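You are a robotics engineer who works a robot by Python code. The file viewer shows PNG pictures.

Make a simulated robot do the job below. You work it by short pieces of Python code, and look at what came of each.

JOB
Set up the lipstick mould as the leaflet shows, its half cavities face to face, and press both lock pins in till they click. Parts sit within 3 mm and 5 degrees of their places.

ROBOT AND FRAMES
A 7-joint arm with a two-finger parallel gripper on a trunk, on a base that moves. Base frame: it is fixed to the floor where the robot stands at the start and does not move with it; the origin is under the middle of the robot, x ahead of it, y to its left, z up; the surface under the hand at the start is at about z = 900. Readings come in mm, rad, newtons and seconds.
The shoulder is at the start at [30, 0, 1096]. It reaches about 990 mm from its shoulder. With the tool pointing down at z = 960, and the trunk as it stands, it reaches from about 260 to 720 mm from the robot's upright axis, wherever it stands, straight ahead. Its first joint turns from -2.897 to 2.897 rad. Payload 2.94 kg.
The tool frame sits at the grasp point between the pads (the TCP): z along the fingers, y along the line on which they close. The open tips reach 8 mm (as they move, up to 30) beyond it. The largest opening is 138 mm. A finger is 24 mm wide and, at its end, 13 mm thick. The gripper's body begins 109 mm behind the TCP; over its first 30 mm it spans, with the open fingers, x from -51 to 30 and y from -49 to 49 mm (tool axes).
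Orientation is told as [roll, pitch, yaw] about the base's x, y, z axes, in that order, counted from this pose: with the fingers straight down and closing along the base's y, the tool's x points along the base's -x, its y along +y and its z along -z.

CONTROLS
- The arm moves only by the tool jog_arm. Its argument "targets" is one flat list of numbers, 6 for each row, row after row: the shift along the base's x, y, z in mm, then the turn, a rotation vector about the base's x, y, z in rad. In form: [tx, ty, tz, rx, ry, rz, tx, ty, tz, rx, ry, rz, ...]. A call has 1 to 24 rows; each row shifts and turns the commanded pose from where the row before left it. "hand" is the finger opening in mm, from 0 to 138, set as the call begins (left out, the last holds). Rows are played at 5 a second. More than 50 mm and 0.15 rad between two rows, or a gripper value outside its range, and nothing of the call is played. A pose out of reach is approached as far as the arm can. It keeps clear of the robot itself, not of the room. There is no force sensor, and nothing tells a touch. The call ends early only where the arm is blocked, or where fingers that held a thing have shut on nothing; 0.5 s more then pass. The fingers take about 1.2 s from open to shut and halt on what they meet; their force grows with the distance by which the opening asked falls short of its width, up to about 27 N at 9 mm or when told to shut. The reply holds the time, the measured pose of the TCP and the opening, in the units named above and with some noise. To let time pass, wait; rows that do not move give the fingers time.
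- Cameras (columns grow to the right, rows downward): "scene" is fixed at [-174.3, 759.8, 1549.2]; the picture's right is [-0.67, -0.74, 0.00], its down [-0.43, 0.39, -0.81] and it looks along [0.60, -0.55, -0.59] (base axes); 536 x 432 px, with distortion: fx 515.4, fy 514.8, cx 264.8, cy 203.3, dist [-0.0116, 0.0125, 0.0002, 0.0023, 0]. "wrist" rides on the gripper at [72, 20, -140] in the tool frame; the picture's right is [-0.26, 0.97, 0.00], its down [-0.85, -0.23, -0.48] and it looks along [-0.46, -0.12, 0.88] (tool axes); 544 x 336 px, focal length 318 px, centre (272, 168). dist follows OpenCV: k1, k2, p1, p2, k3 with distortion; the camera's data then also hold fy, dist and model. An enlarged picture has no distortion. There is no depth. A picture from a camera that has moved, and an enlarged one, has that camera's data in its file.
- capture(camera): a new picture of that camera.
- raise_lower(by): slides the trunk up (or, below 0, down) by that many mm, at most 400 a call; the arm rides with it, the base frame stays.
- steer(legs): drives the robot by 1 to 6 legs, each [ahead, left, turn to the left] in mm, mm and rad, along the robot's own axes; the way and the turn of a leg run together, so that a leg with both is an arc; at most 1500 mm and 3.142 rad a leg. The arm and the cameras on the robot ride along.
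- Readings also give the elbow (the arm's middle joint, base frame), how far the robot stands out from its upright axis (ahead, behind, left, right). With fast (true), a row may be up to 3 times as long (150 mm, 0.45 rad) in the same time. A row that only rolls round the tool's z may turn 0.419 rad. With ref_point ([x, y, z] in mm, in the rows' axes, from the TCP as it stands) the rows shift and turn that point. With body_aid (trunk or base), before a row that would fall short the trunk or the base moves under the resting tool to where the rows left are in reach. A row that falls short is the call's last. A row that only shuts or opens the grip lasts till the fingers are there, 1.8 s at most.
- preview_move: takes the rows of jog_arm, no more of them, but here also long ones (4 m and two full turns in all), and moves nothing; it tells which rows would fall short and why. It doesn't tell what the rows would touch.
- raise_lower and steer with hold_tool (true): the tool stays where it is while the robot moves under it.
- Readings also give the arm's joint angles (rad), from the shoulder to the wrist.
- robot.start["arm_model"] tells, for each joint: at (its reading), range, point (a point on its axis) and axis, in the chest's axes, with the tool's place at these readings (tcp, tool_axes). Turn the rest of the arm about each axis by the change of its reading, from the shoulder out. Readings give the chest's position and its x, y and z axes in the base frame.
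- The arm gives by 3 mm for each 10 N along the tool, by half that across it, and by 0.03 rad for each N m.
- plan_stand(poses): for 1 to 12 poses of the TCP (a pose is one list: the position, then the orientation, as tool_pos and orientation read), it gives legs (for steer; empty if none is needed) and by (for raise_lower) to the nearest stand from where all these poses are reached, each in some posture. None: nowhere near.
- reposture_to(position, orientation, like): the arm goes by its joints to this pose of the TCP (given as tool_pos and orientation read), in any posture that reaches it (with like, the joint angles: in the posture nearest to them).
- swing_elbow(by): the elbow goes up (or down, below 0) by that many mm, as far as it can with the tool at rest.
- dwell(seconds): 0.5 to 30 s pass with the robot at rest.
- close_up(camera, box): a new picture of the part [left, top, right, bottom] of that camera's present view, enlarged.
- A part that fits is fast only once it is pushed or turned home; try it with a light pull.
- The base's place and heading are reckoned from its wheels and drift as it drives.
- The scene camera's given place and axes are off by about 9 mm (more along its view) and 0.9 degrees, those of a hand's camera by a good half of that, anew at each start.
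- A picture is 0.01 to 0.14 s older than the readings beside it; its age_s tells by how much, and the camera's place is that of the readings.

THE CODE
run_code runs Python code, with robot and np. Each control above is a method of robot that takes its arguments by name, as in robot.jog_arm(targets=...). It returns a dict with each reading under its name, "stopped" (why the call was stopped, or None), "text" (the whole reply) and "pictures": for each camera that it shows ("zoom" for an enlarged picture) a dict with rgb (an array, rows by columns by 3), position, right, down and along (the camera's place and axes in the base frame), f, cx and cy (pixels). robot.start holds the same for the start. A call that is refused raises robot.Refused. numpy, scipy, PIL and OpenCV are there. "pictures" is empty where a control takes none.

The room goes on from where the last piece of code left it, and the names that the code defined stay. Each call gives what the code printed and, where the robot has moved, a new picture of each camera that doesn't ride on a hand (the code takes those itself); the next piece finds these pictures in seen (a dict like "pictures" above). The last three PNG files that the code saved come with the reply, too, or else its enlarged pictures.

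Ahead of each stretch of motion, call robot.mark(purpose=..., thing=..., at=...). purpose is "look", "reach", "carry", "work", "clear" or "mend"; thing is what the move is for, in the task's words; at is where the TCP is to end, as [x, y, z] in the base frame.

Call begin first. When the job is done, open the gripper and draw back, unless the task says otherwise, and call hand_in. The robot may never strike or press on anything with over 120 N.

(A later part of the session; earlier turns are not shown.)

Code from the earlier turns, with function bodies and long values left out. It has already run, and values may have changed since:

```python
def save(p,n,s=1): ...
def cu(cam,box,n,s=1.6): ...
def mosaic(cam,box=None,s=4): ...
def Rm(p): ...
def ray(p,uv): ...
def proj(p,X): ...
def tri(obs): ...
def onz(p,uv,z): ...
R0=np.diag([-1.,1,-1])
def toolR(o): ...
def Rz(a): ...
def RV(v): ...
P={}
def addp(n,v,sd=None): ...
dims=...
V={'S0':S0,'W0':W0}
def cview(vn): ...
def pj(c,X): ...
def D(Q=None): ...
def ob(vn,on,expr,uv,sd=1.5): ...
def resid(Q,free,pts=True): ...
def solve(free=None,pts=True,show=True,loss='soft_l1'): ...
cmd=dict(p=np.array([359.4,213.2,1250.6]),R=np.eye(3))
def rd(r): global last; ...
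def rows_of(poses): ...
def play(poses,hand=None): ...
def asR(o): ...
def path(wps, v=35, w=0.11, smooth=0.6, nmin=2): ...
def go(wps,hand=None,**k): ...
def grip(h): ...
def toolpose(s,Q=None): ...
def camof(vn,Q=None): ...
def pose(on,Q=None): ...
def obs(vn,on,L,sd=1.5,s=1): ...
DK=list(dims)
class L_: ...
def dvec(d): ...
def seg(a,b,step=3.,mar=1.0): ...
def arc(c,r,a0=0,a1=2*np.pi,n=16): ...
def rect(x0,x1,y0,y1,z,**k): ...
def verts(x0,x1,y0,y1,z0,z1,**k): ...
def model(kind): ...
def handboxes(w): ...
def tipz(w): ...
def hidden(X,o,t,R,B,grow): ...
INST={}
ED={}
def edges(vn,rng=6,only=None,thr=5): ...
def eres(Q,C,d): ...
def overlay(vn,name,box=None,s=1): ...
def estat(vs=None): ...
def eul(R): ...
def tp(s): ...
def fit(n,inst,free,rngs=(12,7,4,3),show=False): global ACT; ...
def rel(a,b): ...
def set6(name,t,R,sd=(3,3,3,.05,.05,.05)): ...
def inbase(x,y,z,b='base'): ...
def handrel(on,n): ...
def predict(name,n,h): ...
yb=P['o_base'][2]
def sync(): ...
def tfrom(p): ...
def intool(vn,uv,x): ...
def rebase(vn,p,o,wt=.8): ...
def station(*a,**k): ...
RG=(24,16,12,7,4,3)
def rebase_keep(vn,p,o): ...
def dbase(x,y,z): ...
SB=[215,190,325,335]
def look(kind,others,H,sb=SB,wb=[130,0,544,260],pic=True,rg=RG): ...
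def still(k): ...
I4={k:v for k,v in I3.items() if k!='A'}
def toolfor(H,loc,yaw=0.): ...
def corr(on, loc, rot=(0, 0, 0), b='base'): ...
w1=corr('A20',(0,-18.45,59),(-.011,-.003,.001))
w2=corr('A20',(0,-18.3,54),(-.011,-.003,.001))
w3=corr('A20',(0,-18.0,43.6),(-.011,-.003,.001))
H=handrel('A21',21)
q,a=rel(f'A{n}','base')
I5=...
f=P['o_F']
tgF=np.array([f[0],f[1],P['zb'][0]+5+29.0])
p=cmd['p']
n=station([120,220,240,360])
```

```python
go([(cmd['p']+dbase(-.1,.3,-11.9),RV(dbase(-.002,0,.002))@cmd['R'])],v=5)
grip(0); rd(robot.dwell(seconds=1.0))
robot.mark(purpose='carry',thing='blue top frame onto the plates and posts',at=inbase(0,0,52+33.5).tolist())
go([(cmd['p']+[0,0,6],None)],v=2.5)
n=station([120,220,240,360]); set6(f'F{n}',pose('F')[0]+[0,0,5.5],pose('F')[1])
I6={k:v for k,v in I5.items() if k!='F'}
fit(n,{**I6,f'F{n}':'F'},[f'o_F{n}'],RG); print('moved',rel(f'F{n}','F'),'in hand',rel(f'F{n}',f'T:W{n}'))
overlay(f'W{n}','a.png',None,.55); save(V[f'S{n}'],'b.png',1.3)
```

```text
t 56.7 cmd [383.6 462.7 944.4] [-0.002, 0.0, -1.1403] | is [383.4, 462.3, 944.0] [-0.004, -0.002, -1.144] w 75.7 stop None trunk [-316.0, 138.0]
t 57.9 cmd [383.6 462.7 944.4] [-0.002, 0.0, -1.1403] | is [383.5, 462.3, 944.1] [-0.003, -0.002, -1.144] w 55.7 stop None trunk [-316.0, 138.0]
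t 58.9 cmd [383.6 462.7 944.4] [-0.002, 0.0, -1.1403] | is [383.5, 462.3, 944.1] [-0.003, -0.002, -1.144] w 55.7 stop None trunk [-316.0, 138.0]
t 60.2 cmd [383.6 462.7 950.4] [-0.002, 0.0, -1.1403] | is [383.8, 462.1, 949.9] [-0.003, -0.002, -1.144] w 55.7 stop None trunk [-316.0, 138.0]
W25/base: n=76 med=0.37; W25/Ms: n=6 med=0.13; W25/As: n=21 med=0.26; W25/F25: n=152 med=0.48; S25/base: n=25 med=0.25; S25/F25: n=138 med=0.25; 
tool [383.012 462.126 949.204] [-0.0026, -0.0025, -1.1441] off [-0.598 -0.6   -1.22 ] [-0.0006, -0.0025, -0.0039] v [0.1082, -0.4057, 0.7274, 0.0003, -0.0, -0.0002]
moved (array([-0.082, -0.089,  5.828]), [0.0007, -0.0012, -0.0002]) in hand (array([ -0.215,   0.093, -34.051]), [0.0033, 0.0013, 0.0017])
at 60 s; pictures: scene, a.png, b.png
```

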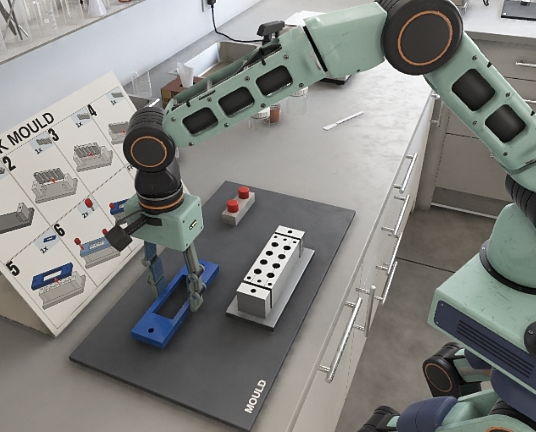

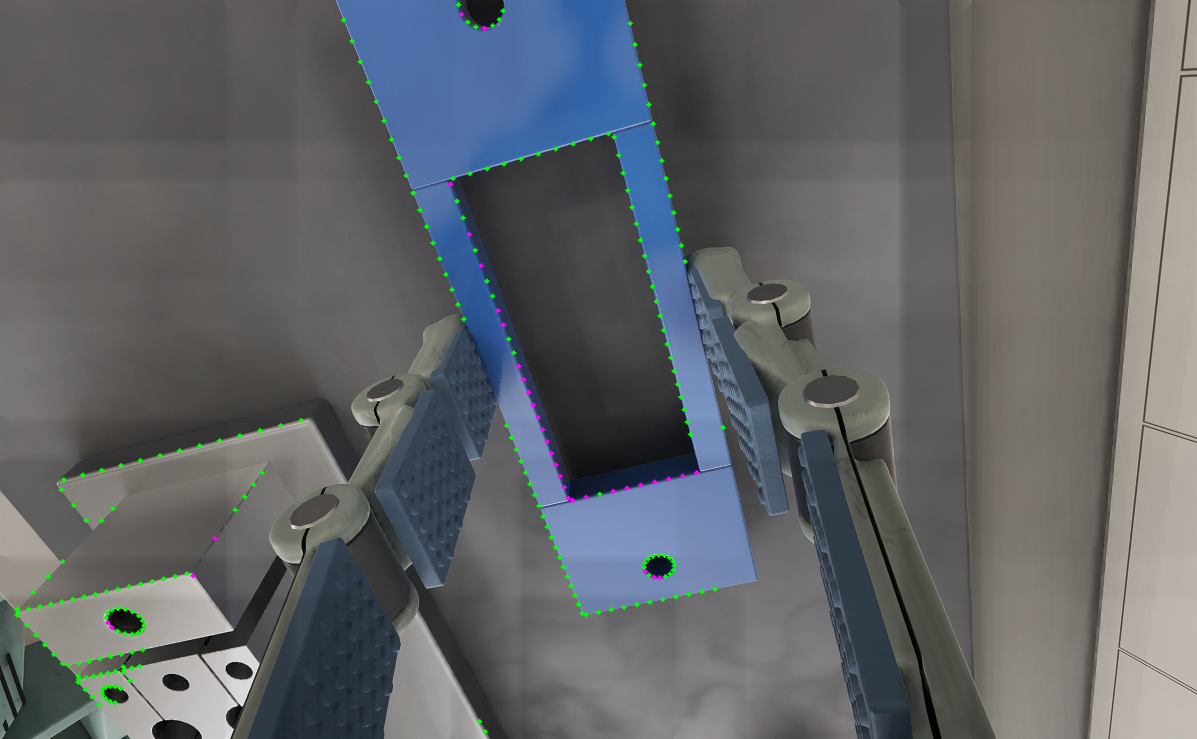

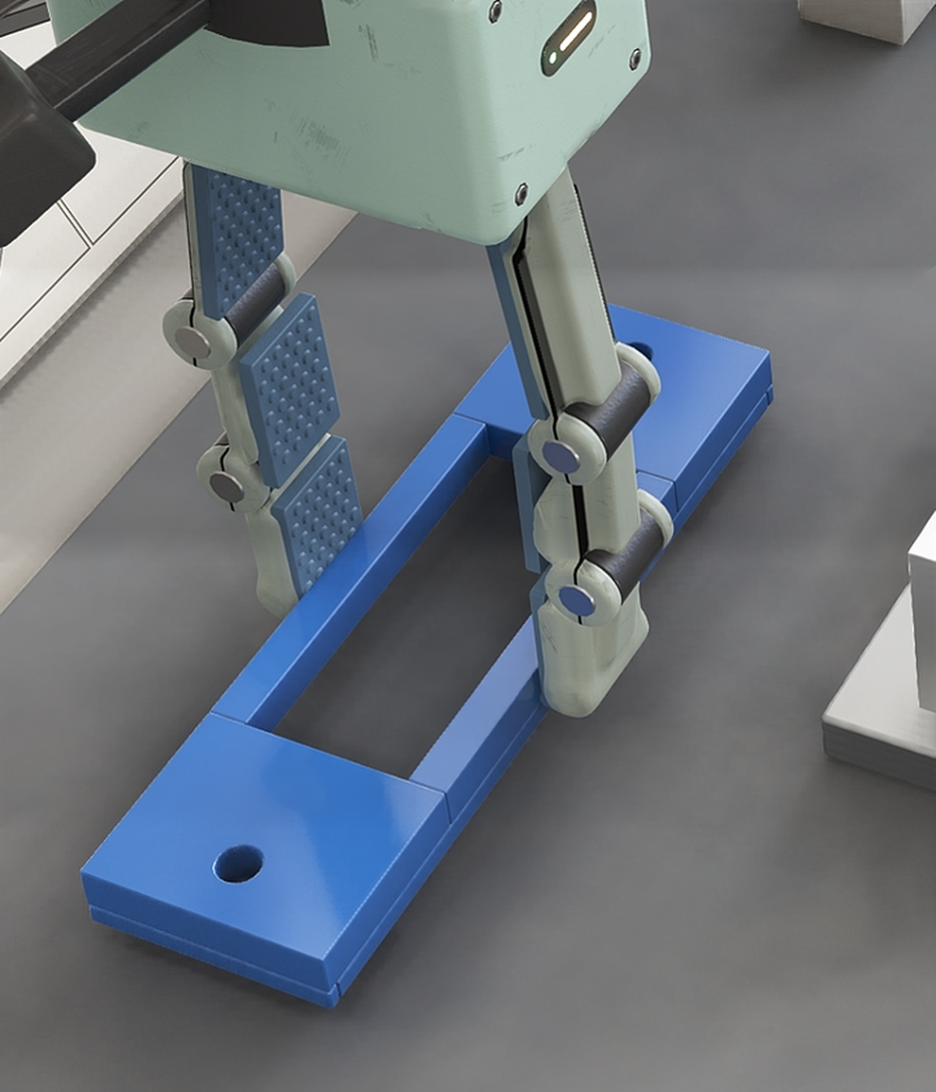

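```python
H=handrel('F25',25)
tg,Rg=toolfor(H,(0,0,61.5)); tg=tg+[.55,.45,0.2]; print(tg,eul(Rg))
p=cmd['p']
ps=path([([p[0],p[1],1000],None),([p[0]-14,p[1]-29,1025],None),([tg[0],tg[1],1025],Rg),(tg,None)],v=16,smooth=1.8); print(len(ps))
L=np.array([((q-pose('base')[0])@pose('base')[1]-[0,0,34]) for q,R in ps]); print(L.round(0).tolist())
assert all(z>72 for x,y,z in L if 8<y<85)
play(ps)
n=look('F',I6,H,wb=[100,0,450,336])
```

```text
[ 313.212  315.678 1005.076] [-0.003 -0.001 -1.144]
19
[[-105.0, 126.0, 9.0], [-105.0, 126.0, 16.0], [-105.0, 126.0, 27.0], [-104.0, 125.0, 41.0], [-101.0, 121.0, 54.0], [-96.0, 115.0, 66.0], [-88.0, 106.0, 74.0], [-79.0, 95.0, 79.0], [-70.0, 84.0, 81.0], [-60.0, 72.0, 82.0], [-49.0, 60.0, 82.0], [-39.0, 48.0, 82.0], [-29.0, 36.0, 82.0], [-19.0, 24.0, 82.0], [-10.0, 13.0, 80.0], [-4.0, 6.0, 75.0], [-1.0, 2.0, 69.0], [-0.0, 1.0, 64.0], [-0.0, 1.0, 62.0]]
t 64.3 cmd [ 313.2  315.7 1005.1] [-0.0033, -0.0013, -1.144] | is [312.7, 314.1, 1003.5] [-0.003, -0.004, -1.144] w 55.7 stop None trunk [-316.0, 138.0]
W26/base: n=12 med=0.28; W26/Bs: n=36 med=0.13; W26/Ms: n=73 med=0.25; W26/As: n=39 med=0.25; W26/F26: n=150 med=0.46; S26/base: n=80 med=0.25; S26/Bs: n=18 med=0.25; S26/Ms: n=45 med=0.00; S26/As: n=20 med=0.25; S26/F26: n=143 med=0.29; 
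tool [ 313.159  314.934 1004.074] [-0.0032, -0.0036, -1.1443] off [-0.054 -0.744 -1.002] [0.0001, -0.0023, -0.0003] v [0.349, 0.7767, -0.379, -0.0001, -0.0002, -0.0007]
in base (array([ 0.895,  0.311, 60.565]), [0.0002, -0.0011, -0.0001]) in hand (array([  0.129,   0.074, -34.185]), [0.0034, 0.0025, 0.0019])
at 64 s; pictures: scene, a.png, b.png
```

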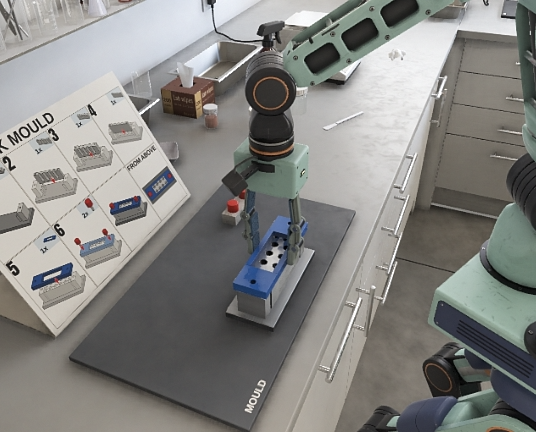

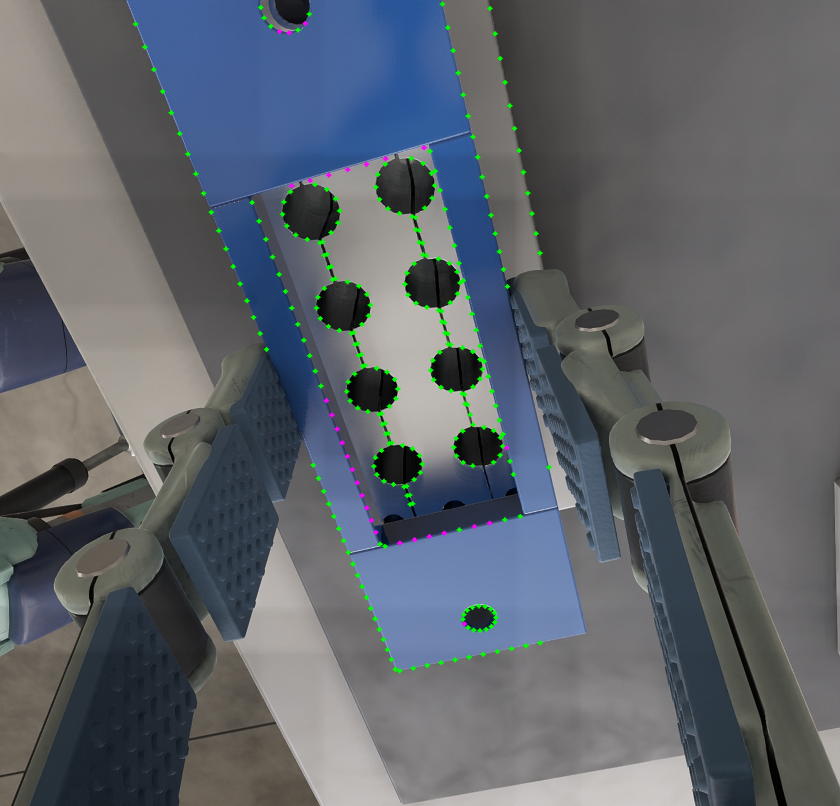

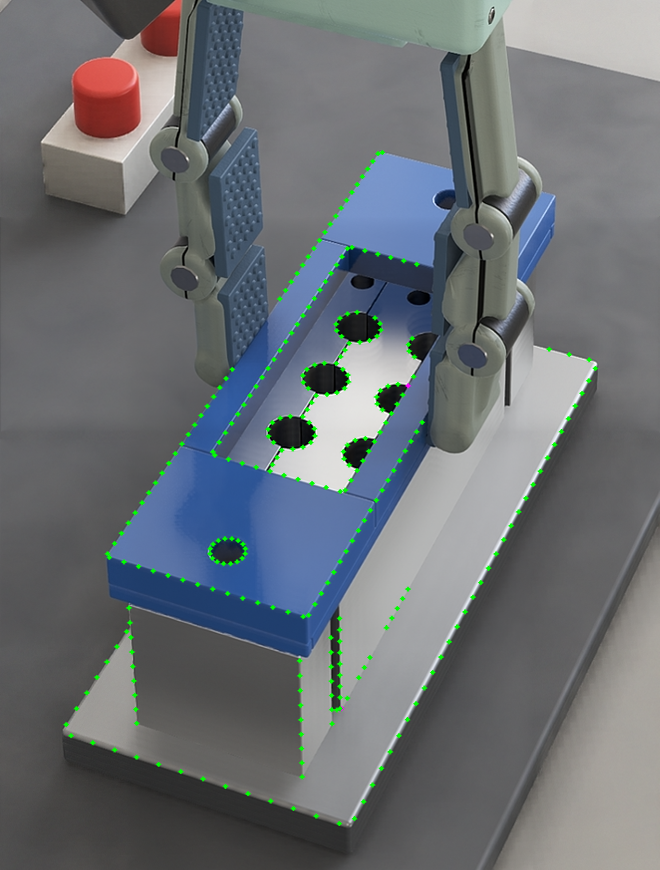

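```python
vs=['S0','W0','W12','S12','W24','S24','W25','S25','W26','S26']
for it in range(2):
    ACT=vs
    solve(['fL','fW','wL','wW','fr','o_F','o_F25','o_F26','v_W24','v_W25','v_W26'],pts=False,show=it==1)
    for v in vs: edges(v,4)
ACT=None
print('in base',rel('F26','base'),'in hand',rel('F26','T:W26'),rel('F25','T:W25'))
H=handrel('F26',26)
go([corr('F26',(0,0.1,58.0),(0,.001,0))],v=2)
n=look('F',I6,H,wb=[100,0,450,336])
```

```text
rms 0.18550689519872648 4598
fL=91.80(0.08) fW=27.90(0.02) wL=47.22(0.05) wW=19.03(0.03) fr=4.62(0.04)
o_F [383.0549, 462.2666, -1.1425] +- [0.0298, 0.0428, 0.0005]
o_F25 [382.9651, 462.2356, 915.149, 0.0015, -0.0004, -1.1421] +- [0.1517, 0.1549, 0.1629, 0.0038, 0.0019, 0.0012]
o_F26 [313.1915, 314.7232, 969.9224, -0.0, -0.0009, -1.1426] +- [0.091, 0.1206, 0.1418, 0.0056, 0.0016, 0.0011]
v_W24 [-0.2059, 0.523, -0.1782, 0.0014, -0.0009, -0.0002] +- [0.0959, 0.0575, 0.1568, 0.0013, 0.0014, 0.0007]
v_W25 [0.218, -0.3907, 0.7609, 0.0007, -0.0003, -0.0009] +- [0.1525, 0.1312, 0.1677, 0.0014, 0.0015, 0.0012]
v_W26 [0.3314, 0.7685, -0.3548, -0.0002, -0.0, -0.0008] +- [0.1001, 0.0739, 0.1939, 0.0017, 0.0017, 0.0009]
in base (array([ 0.849,  0.29 , 60.598]), [-0.0, -0.0009, -0.0003]) in hand (array([  0.071,   0.058, -34.128]), [0.0031, 0.0025, 0.0017]) (array([ -0.102,   0.089, -34.021]), [0.0045, 0.0023, 0.0014])
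t 65.2 cmd [ 312.7  316.3 1002.5] [-0.0033, -0.0003, -1.144] | is [311.9, 316.1, 1001.1] [-0.003, -0.004, -1.144] w 55.7 stop None trunk [-316.0, 138.0]
W27/base: n=12 med=0.24; W27/Bs: n=37 med=0.24; W27/Ms: n=74 med=0.25; W27/As: n=39 med=0.25; W27/F27: n=150 med=0.39; S27/base: n=77 med=0.25; S27/Bs: n=19 med=0.25; S27/Ms: n=55 med=0.25; S27/As: n=31 med=0.25; S27/F27: n=141 med=0.24; 
tool [ 312.368  315.702 1001.705] [-0.0036, -0.0031, -1.1441] off [-0.334 -0.637 -0.774] [-0.0004, -0.0028, -0.0001] v [-0.5583, 0.2169, -0.3283, -0.0, 0.0, 0.0]
in base (array([-0.36 , -0.087, 58.341]), [0.0009, -0.001, 0.0001]) in hand (array([ -0.083,   0.089, -34.039]), [0.0046, 0.0022, 0.0019])
at 65 s; pictures: scene, a.png, b.png
```

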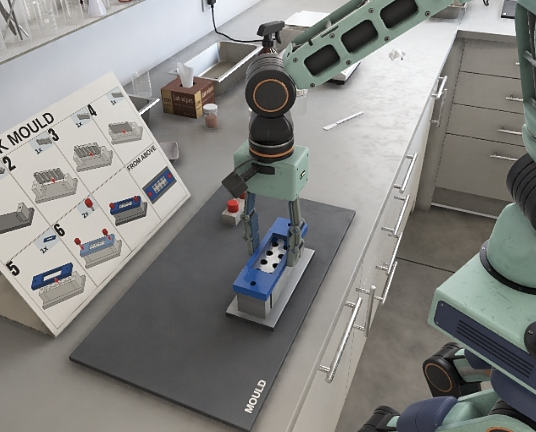

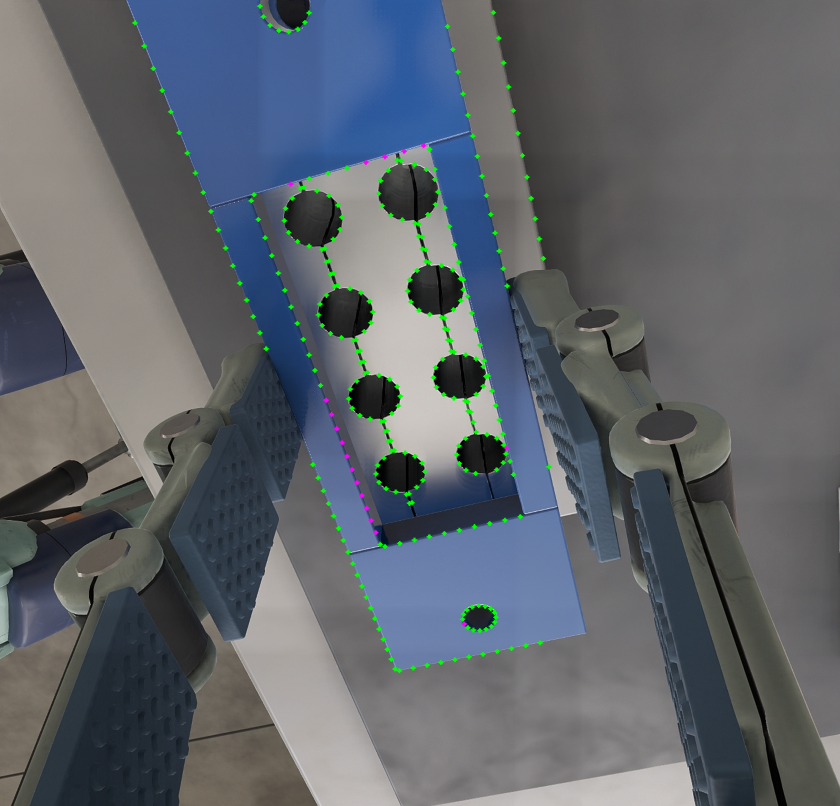

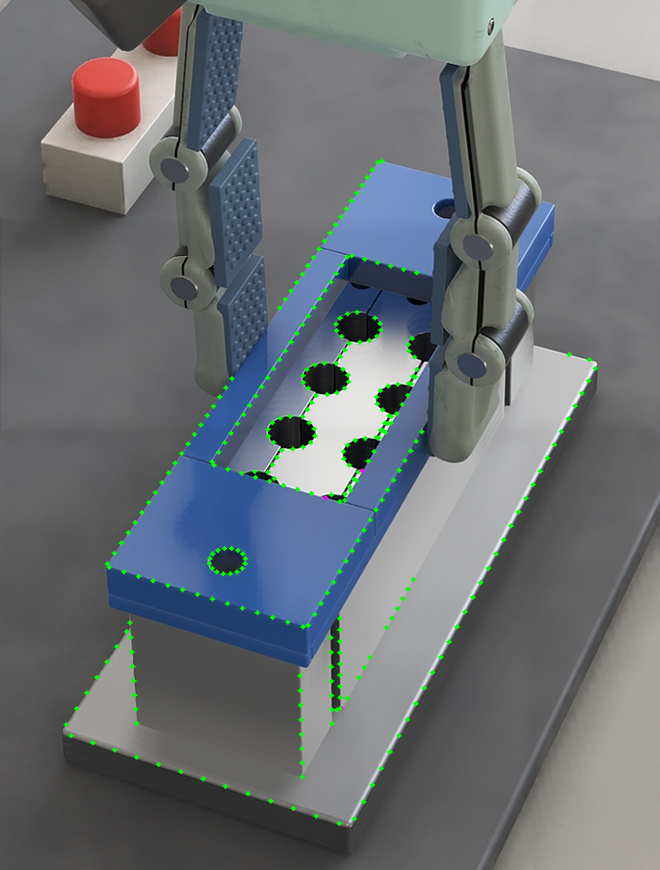

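```python
go([corr('F27',(-.1,0.08,56.8)),corr('F27',(-.05,0.08,51.2))],v=2)
n=look('F',I6,H,wb=[100,0,450,336]); save(V[f'S{n}'],'b.png',1.3)
```

```text
t 66.3 cmd [313.  316.1 995.3] [-0.0033, -0.0003, -1.144] | is [311.6, 314.1, 995.8] [-0.003, -0.002, -1.144] w 55.7 stop None trunk [-316.0, 138.0]
W28/base: n=11 med=0.23; W28/Bs: n=37 med=0.23; W28/Ms: n=74 med=0.25; W28/As: n=39 med=0.25; W28/F28: n=150 med=0.45; S28/base: n=74 med=0.25; S28/Bs: n=21 med=0.00; S28/Ms: n=59 med=0.25; S28/As: n=35 med=0.25; S28/F28: n=143 med=0.24; 
tool [312.329 315.431 995.563] [-0.0029, -0.0022, -1.1445] off [-0.653 -0.695  0.225] [0.0004, -0.0019, -0.0005] v [0.7055, 1.0996, 0.2206, -0.0, -0.0, -0.0002]
in base (array([-0.154, -0.214, 52.16 ]), [0.0011, -0.0005, -0.0001]) in hand (array([ -0.075,   0.085, -34.079]), [0.004, 0.0017, 0.0021])
at 66 s; pictures: scene, a.png, b.png
```

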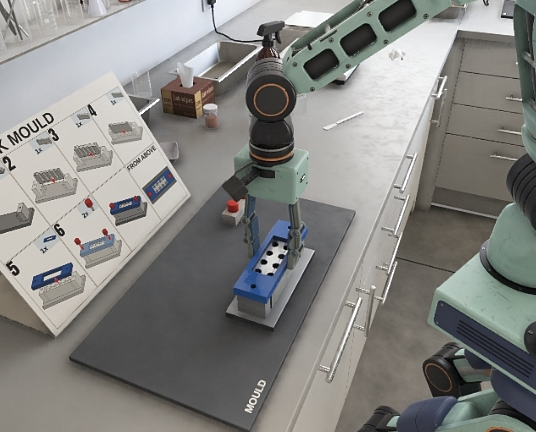

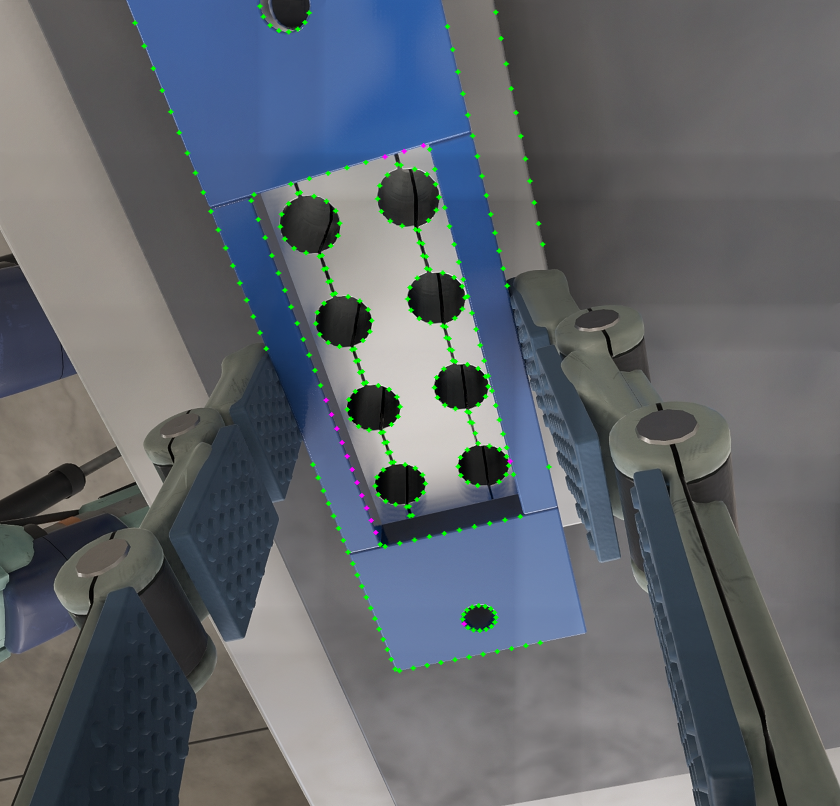

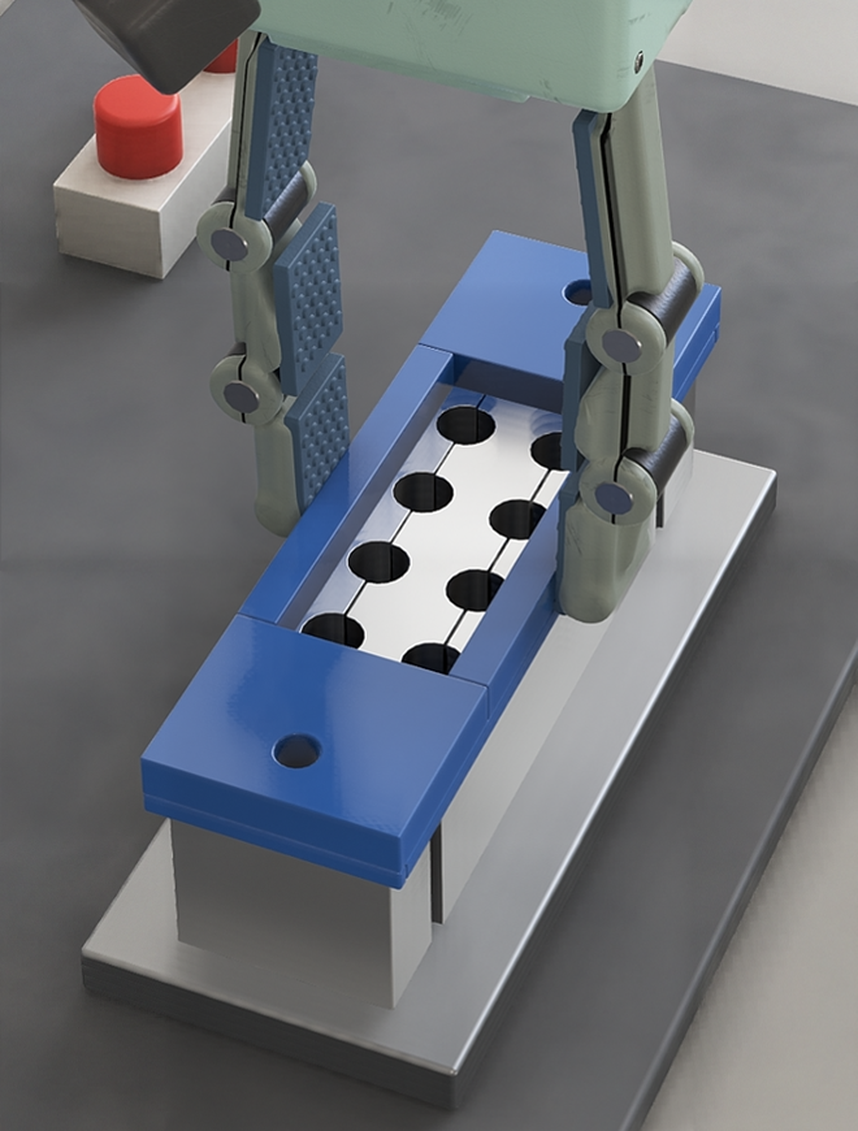

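```python
for k,v in dict(hh=19,rf=2,sr=4,sl=20).items(): dims[k]=v; addp(k,v,3)
old=len(DK); DK=list(dims); E={k:np.eye(len(DK)+1)[i] for i,k in enumerate(DK)}; ONE=np.eye(len(DK)+1)[-1]; Z_=0*ONE
for k,(A,m,nn,w) in list(ED.items()): ED[k]=(np.concatenate([A[...,:old],np.zeros(A.shape[:2]+(len(DK)-old,)),A[...,old:]],-1),m,nn,w)
_model=model; VIEW=[None,None]
def model(kind):
    if kind[0] not in'PQ': return _model(kind)
    on=kind[2:]; t,R=pose(on); o=(VIEW[0]-t)@R; e=type('e',(),E); d=type('d',(),D()); S=[]
    az=np.arctan2(o[1],o[0]); rho=np.hypot(*o[:2])
    def side(r,rv,z0,z1):
        out=[]
        for s in(1,-1):
            a=az+s*np.arccos(rv/rho); out+=seg((r*np.cos(a),r*np.sin(a),z0),(r*np.cos(a),r*np.sin(a),z1),1.2,.5)
        return out
    S+=side(e.rr,d.rr,e.rf,e.hh-e.rf)
    for a in az+np.linspace(0,2*np.pi,48,endpoint=False):
        u=np.array([np.cos(a),np.sin(a),0]); top=np.cos(a-az)<d.rr/rho; zc=d.hh-d.rf if top else d.rf
        v=o-u*(d.rr-d.rf)-[0,0,zc]; th=np.arctan2(-(v@u),v[2]); r=e.rr-e.rf+e.rf*np.cos(th)
        S.append((np.array([r*u[0],r*u[1],(e.hh-e.rf if top else e.rf)+e.rf*np.sin(th)]),np.array([-u[1],u[0],0])))
    if kind[0]=='Q':
        z0=np.sqrt(d.rr**2-d.sr**2)*o[2]/rho
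        if z0<d.sl-5: S+=side(e.sr,d.sr,-z0*ONE,-e.sl+3*ONE)
    return S,[((-6.5,-6.5,1),(6.5,6.5,d.hh-1))]
_edges=edges
def edges(vn,*a,**k):
    VIEW[0]=camof(vn)[0]; return _edges(vn,*a,**k)
for k in'12': addp('o_p'+k,[*P['o_R'+k][:2],P['zb'][0]+20,0,0,0],[5,5,5,.03,.03,.001])
vs=['S0','W0','S1','W1','W8','S8','W9','W12','S12','W13','W14','W20']
for v in vs:
    i={k:x for k,x in INST[v][0].items() if k not in('R1','R2')}; i.update(p1='P:p1',p2='P:p2'); INST[v]=(i,INST[v][1])
keep=dict(ED); ED.clear()
for rng in(10,6,4,3):
    for v in vs: edges(v,rng,only=['p1','p2'],thr=8)
    solve(['o_p1','o_p2','rr','hh','rf'],pts=False,show=rng==3)
estat(); overlay('S12','a.png',[520,60,780,350],3); overlay('W8','b.png',[1680,760,1980,1220],2); ED.update(keep)
```

```text
rms 0.1618385070090846 1250
rr=10.91(0.03) hh=18.09(0.59) rf=0.83(0.50)
o_p1 [523.8541, 202.5707, 930.5967, 0.0022, -0.0034, -0.0] +- [0.1683, 0.1237, 0.2976, 0.0102, 0.0149, 0.001]
o_p2 [502.8872, 248.2934, 930.6272, 0.0056, 0.0031, -0.0] +- [0.1008, 0.1094, 0.3074, 0.0104, 0.0096, 0.001]
S0/p1: n=74 med=0.24; S0/p2: n=74 med=0.24; W0/p1: n=67 med=0.26; W0/p2: n=74 med=0.26; S1/p1: n=74 med=0.25; S1/p2: n=74 med=0.26; W1/p1: n=67 med=0.24; W8/p1: n=27 med=0.49; W8/p2: n=71 med=0.24; S8/p2: n=45 med=0.25; W9/p2: n=65 med=0.25; W12/p1: n=12 med=0.23; W12/p2: n=71 med=0.25; S12/p1: n=74 med=0.24; S12/p2: n=74 med=0.26; W13/p2: n=55 med=0.25; W14/p1: n=33 med=0.27; W14/p2: n=74 med=0.26; W20/p1: n=55 med=0.26; W20/p2: n=74 med=0.26;
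at 66 s; pictures: a.png, b.png
```

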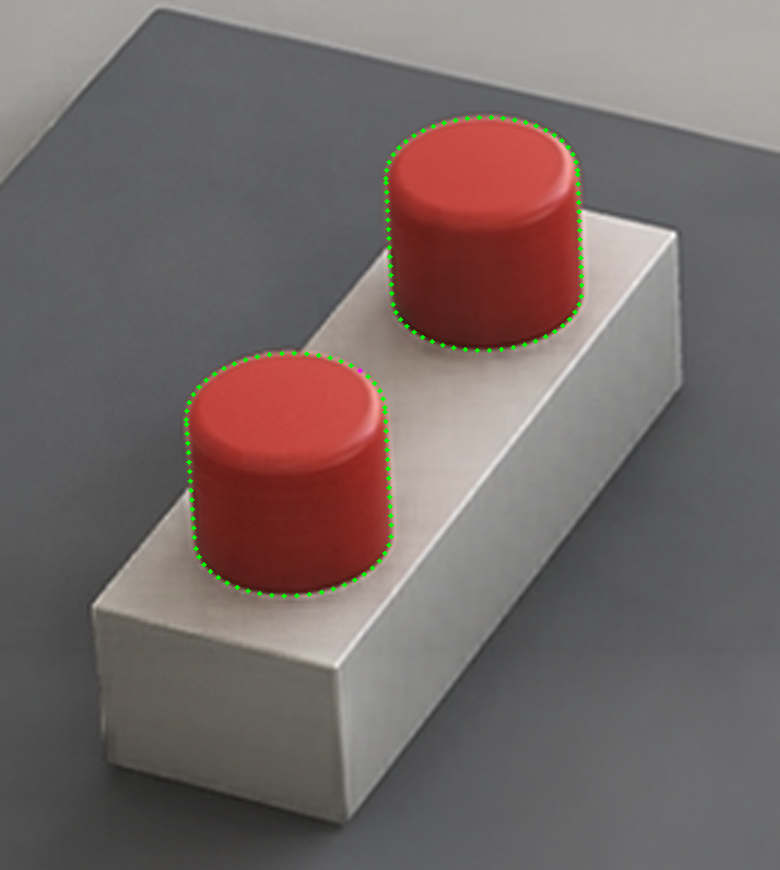

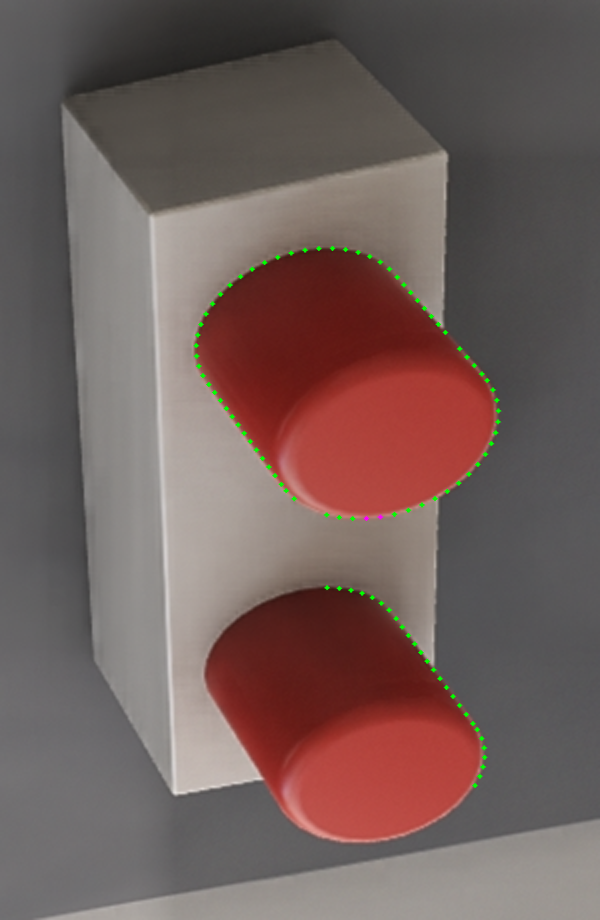

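```python
robot.mark(purpose='clear',thing='blue top frame',at=(cmd['p']+[0,0,32]).tolist())
grip(64)
tgP=np.r_[P['o_p2'][:2],930.6+6+28.7]
robot.mark(purpose='reach',thing='first lock pin',at=tgP.tolist())
p=cmd['p']
go([([p[0],p[1],1032],None),([tgP[0]+.4,tgP[1]+.5,1008],yb+.002),(tgP+[.4,.5,15],None)],v=26,smooth=.8)
n=station([200,140,325,335]); set6('Fs',*pose('F28'))
I7={k:v for k,v in I6.items() if k not in('R1','R2')}; I7['Fs']='F'
fit(n,{**I7,'p1':'P:p1','p2':'P:p2'},['o_Fs'],RG); print('F in base',rel('Fs','base'))
Rb=pose('base')[1]; print('tool to pin',(toolpose(f'W{n}')[0]-pose('p2')[0])@Rb,rel(f'T:W{n}','base')[1])
overlay(f'W{n}','a.png',None,.55); overlay(f'S{n}','b.png',None,.9)
```

```text
t 66.9 cmd [313.  316.1 995.3] [-0.0033, -0.0003, -1.144] | is [311.7, 316.2, 993.4] [-0.003, -0.002, -1.144] w 64.2 stop None trunk [-316.0, 138.0]
t 69.7 cmd [503.3 248.8 980.3] [0.0, 0.0, -1.1411] | is [503.5, 248.2, 980.7] [-0.004, -0.002, -1.144] w 64.2 stop None trunk [-316.0, 138.0]
W29/base: n=30 med=0.27; W29/Bs: n=12 med=1.50; W29/Fs: n=3 med=1.59; W29/p1: n=74 med=0.47; W29/p2: n=74 med=0.25; S29/base: n=83 med=0.25; S29/Bs: n=21 med=0.25; S29/Ms: n=64 med=0.00; S29/As: n=47 med=0.25; S29/Fs: n=220 med=0.01; S29/p1: n=35 med=0.25; S29/p2: n=74 med=0.25; 
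tool [503.066 247.967 980.397] [-0.0056, -0.0013, -1.1433] off [-0.222 -0.827  0.097] [-0.0056, -0.0013, -0.0022] v [-0.2148, -0.272, 0.1583, 0.0007, 0.0006, -0.0012]
F in base (array([ 0.059, -0.302, 52.   ]), [0.0016, -0.0007, -0.0002])
tool to pin [ 0.371  0.027 49.77 ] [-0.0056, -0.0013, -0.0009]
at 70 s; pictures: scene, a.png, b.png
```

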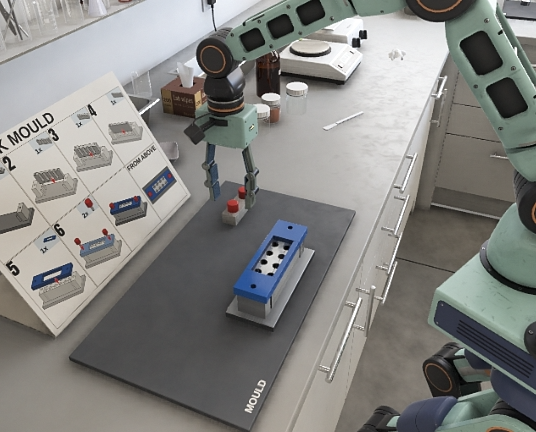

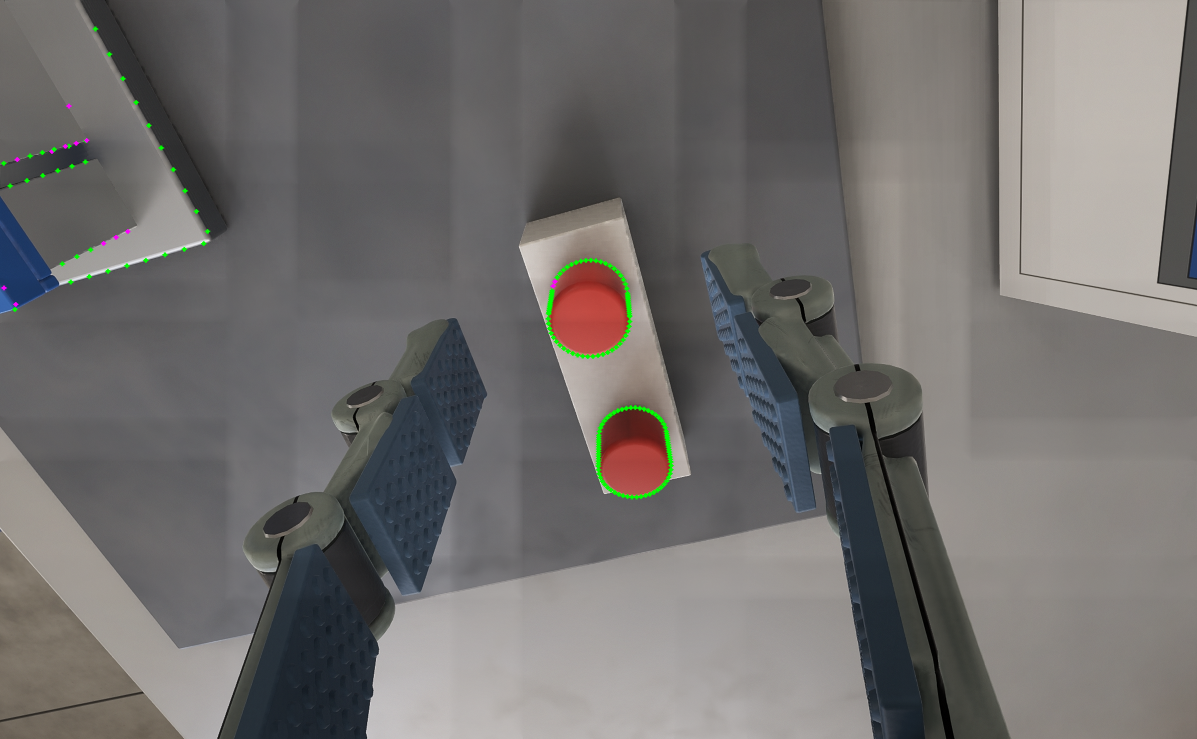

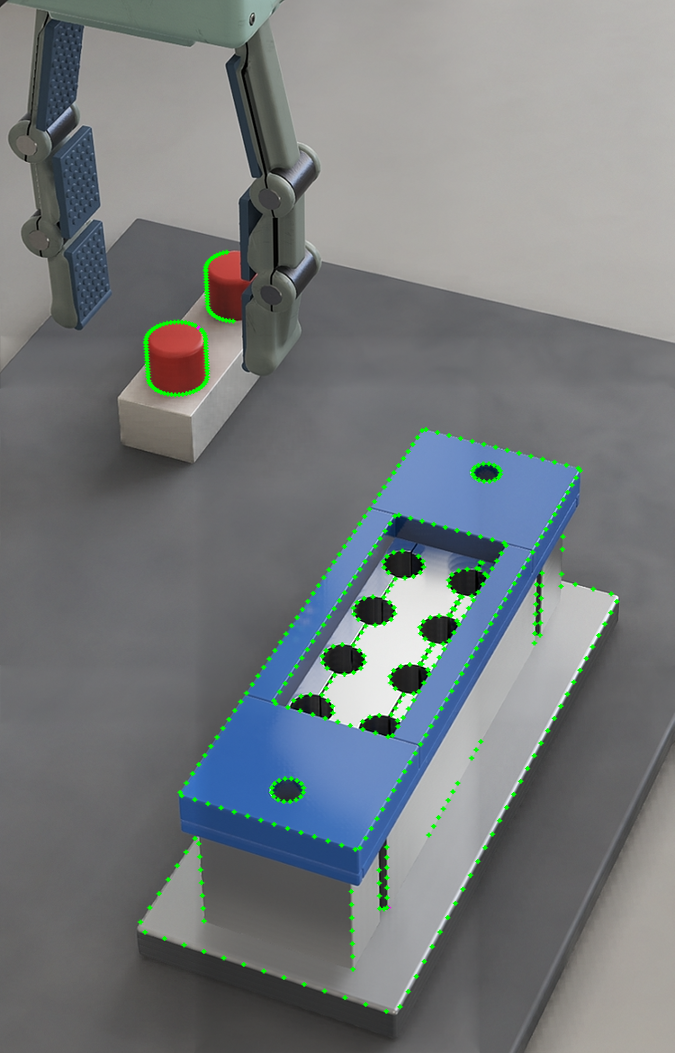

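```python
go([(cmd['p']+dbase(-.35,.1,-15.1),RV(dbase(.004,0,0))@cmd['R'])],hand=36,v=6)
grip(0); rd(robot.dwell(seconds=1.0))
robot.mark(purpose='carry',thing='first lock pin to its hole in the frame',at=inbase(-78.2,0,66.7+34.7+4).tolist())
go([(cmd['p']+[0,0,32],None)],v=7,smooth=1.5)
n=station([195,150,285,240],[100,40,450,290]); set6(f'p{n}',pose('p2')[0]+[0,0,31.5],np.eye(3),(3,3,3,.05,.05,.001))
fit(n,{'p1':'P:p1',f'p{n}':f'P:p{n}'},[f'o_p{n}'],RG); print('in hand',rel(f'p{n}',f'T:W{n}'))
save(V[f'W{n}']['rgb'][150:850,400:1000],'a.png',1.5); save(V[f'S{n}'],'b.png',2)
```

```text
t 70.7 cmd [503.2 249.2 965.2] [0.004, -0.0, -1.1411] | is [502.2, 248.4, 965.2] [0.005, 0.002, -1.143] w 35.6 stop None trunk [-316.0, 138.0]
t 71.5 cmd [503.2 249.2 965.2] [0.004, -0.0, -1.1411] | is [502.3, 248.3, 965.2] [0.005, 0.002, -1.143] w 21.7 stop None trunk [-316.0, 138.0]
t 72.5 cmd [503.2 249.2 965.2] [0.004, -0.0, -1.1411] | is [502.3, 248.4, 965.2] [0.005, 0.002, -1.143] w 21.7 stop None trunk [-316.0, 138.0]
t 74.3 cmd [503.2 249.2 997.2] [0.004, -0.0, -1.1411] | is [502.9, 248.6, 997.4] [0.005, 0.002, -1.143] w 21.7 stop None trunk [-316.0, 138.0]
W30/p1: n=31 med=0.24; W30/p30: n=40 med=0.30; S30/p1: n=28 med=0.25; S30/p30: n=34 med=0.29; 
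tool [502.584 248.82  996.96 ] [0.0046, 0.0017, -1.1439] off [-0.649 -0.334 -0.24 ] [0.0006, 0.0018, -0.0028] v [0.1846, 0.2006, 0.2479, -0.0001, 0.0001, -0.0001]
in hand (array([  0.394,  -0.1  , -35.026]), [0.0123, -0.0067, 1.1439])
at 74 s; pictures: scene, a.png, b.png
```

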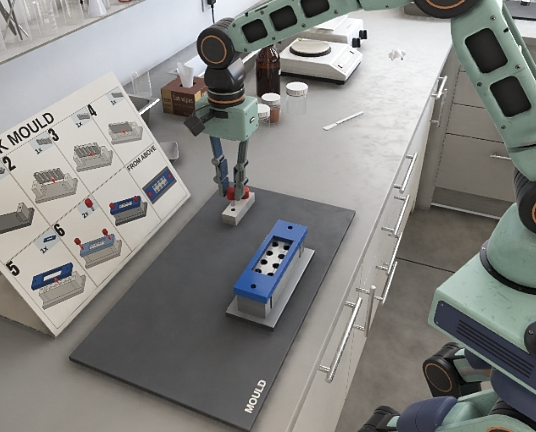

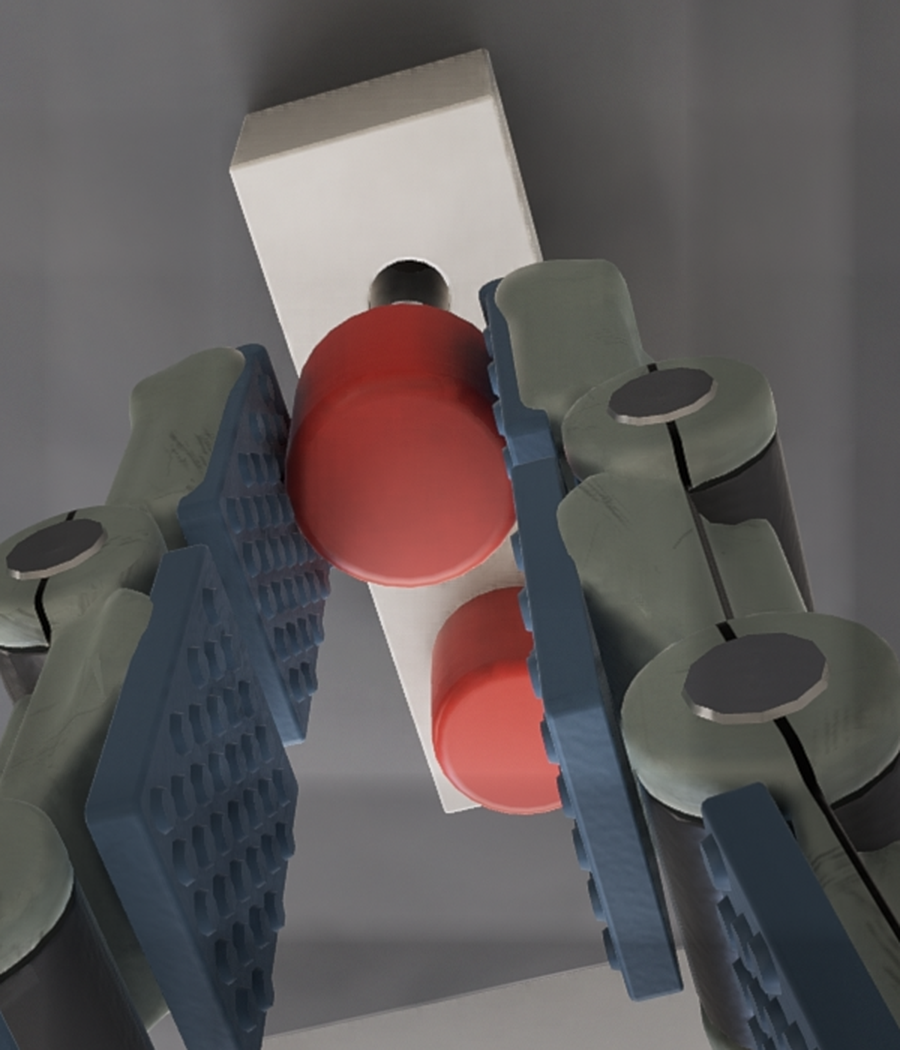

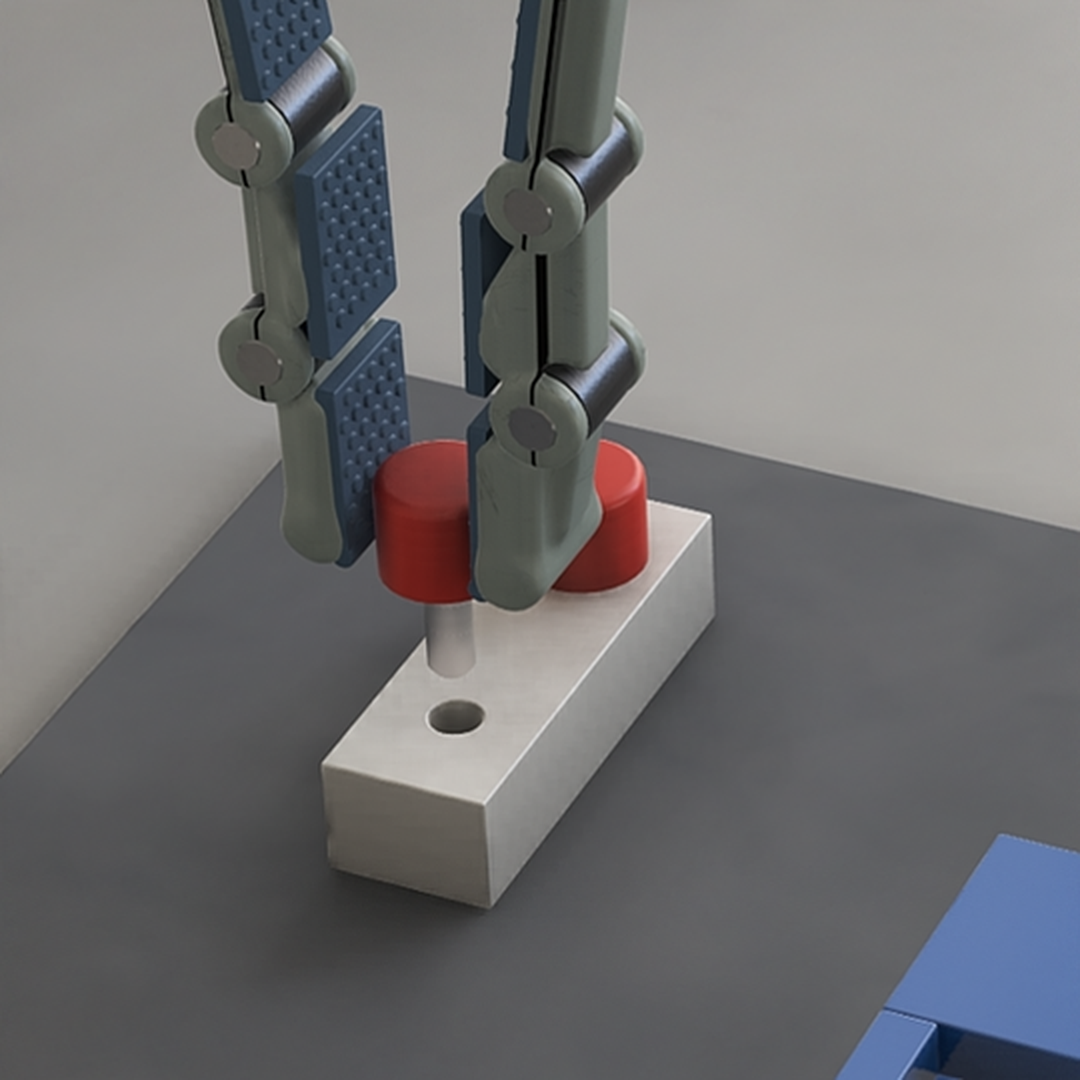

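```python
P['sl'][:]=21.3
H=handrel('p30',30)
def pinlook(H,others,sb,wb=[100,0,450,336],dz=0,kind='Q',free=[]):
    n=station(sb,wb); nm=f'p{n}'; t,R=toolpose(f'W{n}'); ax=(R@H[1])[:,2]
    addp('o_'+nm,np.r_[t+R@H[0]+[0,0,dz],-ax[1],ax[0],0],(3,3,3,.04,.04,.001))
    fit(n,{**others,nm:f'{kind}:{nm}'},['o_'+nm]+free,RG)
    t,R=pose(nm); tb,Rb=pose('base'); tt,Rt=toolpose(f'W{n}')
    print('head',(t-tb)@Rb,'tip',(t-R[:,2]*21.3-tb)@Rb,'axis',R[:,2]@Rb,'in hand',(t-tt)@Rt@R0,'tool',(tt-tb)@Rb)
    overlay(f'W{n}','a.png',None,.7); overlay(f'S{n}','b.png',None,1.5); return n
tg=inbase(-78.2-.3,-.2,92+35)+[.5,.6,0]; p=cmd['p']
ps=path([([p[0]-4,p[1]+2,1022],None),([p[0]-60,p[1]+37,1055],None),([tg[0],tg[1],1055],yb),(tg,None)],v=24,smooth=1.3); print(len(ps))
print(np.array([((q-pose('base')[0])@pose('base')[1]-[0,0,56.3]) for q,R in ps]).round(0).tolist())
play(ps)
SP2=[208,235,308,335]
n=pinlook(H,I7,SP2,free=['sr','o_Fs']); print(P['sr'],rel('Fs','base'))
```

```text
16
[[139.0, 145.0, 36.0], [135.0, 143.0, 47.0], [124.0, 135.0, 61.0], [109.0, 125.0, 73.0], [91.0, 113.0, 82.0], [73.0, 101.0, 88.0], [54.0, 89.0, 89.0], [34.0, 76.0, 89.0], [15.0, 63.0, 89.0], [-4.0, 50.0, 89.0], [-24.0, 37.0, 89.0], [-43.0, 24.0, 89.0], [-61.0, 12.0, 88.0], [-74.0, 4.0, 82.0], [-79.0, 1.0, 75.0], [-79.0, 1.0, 71.0]]
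t 78.0 cmd [ 280.3  387.3 1036.3] [0.0, 0.0, -1.1431] | is [280.1, 387.2, 1035.8] [-0.004, 0.002, -1.147] w 21.7 stop None trunk [-316.0, 138.0]
W31/base: n=33 med=0.26; W31/Ms: n=12 med=0.24; W31/As: n=23 med=0.24; W31/Fs: n=72 med=0.38; W31/p31: n=39 med=0.36; S31/base: n=73 med=0.25; S31/Ms: n=18 med=0.25; S31/As: n=45 med=0.25; S31/Fs: n=108 med=0.01; S31/p31: n=47 med=0.27; 
tool [ 280.     386.54  1035.856] [-0.004, 0.0032, -1.146] off [-0.28  -0.757 -0.469] [-0.004, 0.0032, -0.0029] v [-0.3118, 0.0046, -0.1663, 0.0002, -0.0002, -0.0005]
head [-78.392  -0.187  92.574] tip [-78.57   -0.262  71.275] axis [0.008 0.004 1.   ] in hand [ -0.015   0.014 -33.957] tool [-78.266  -0.065 126.531]
[3.819] (array([-0.055, -0.36 , 52.126]), [0.0016, -0.0007, -0.0004])
at 78 s; pictures: scene, a.png, b.png
```

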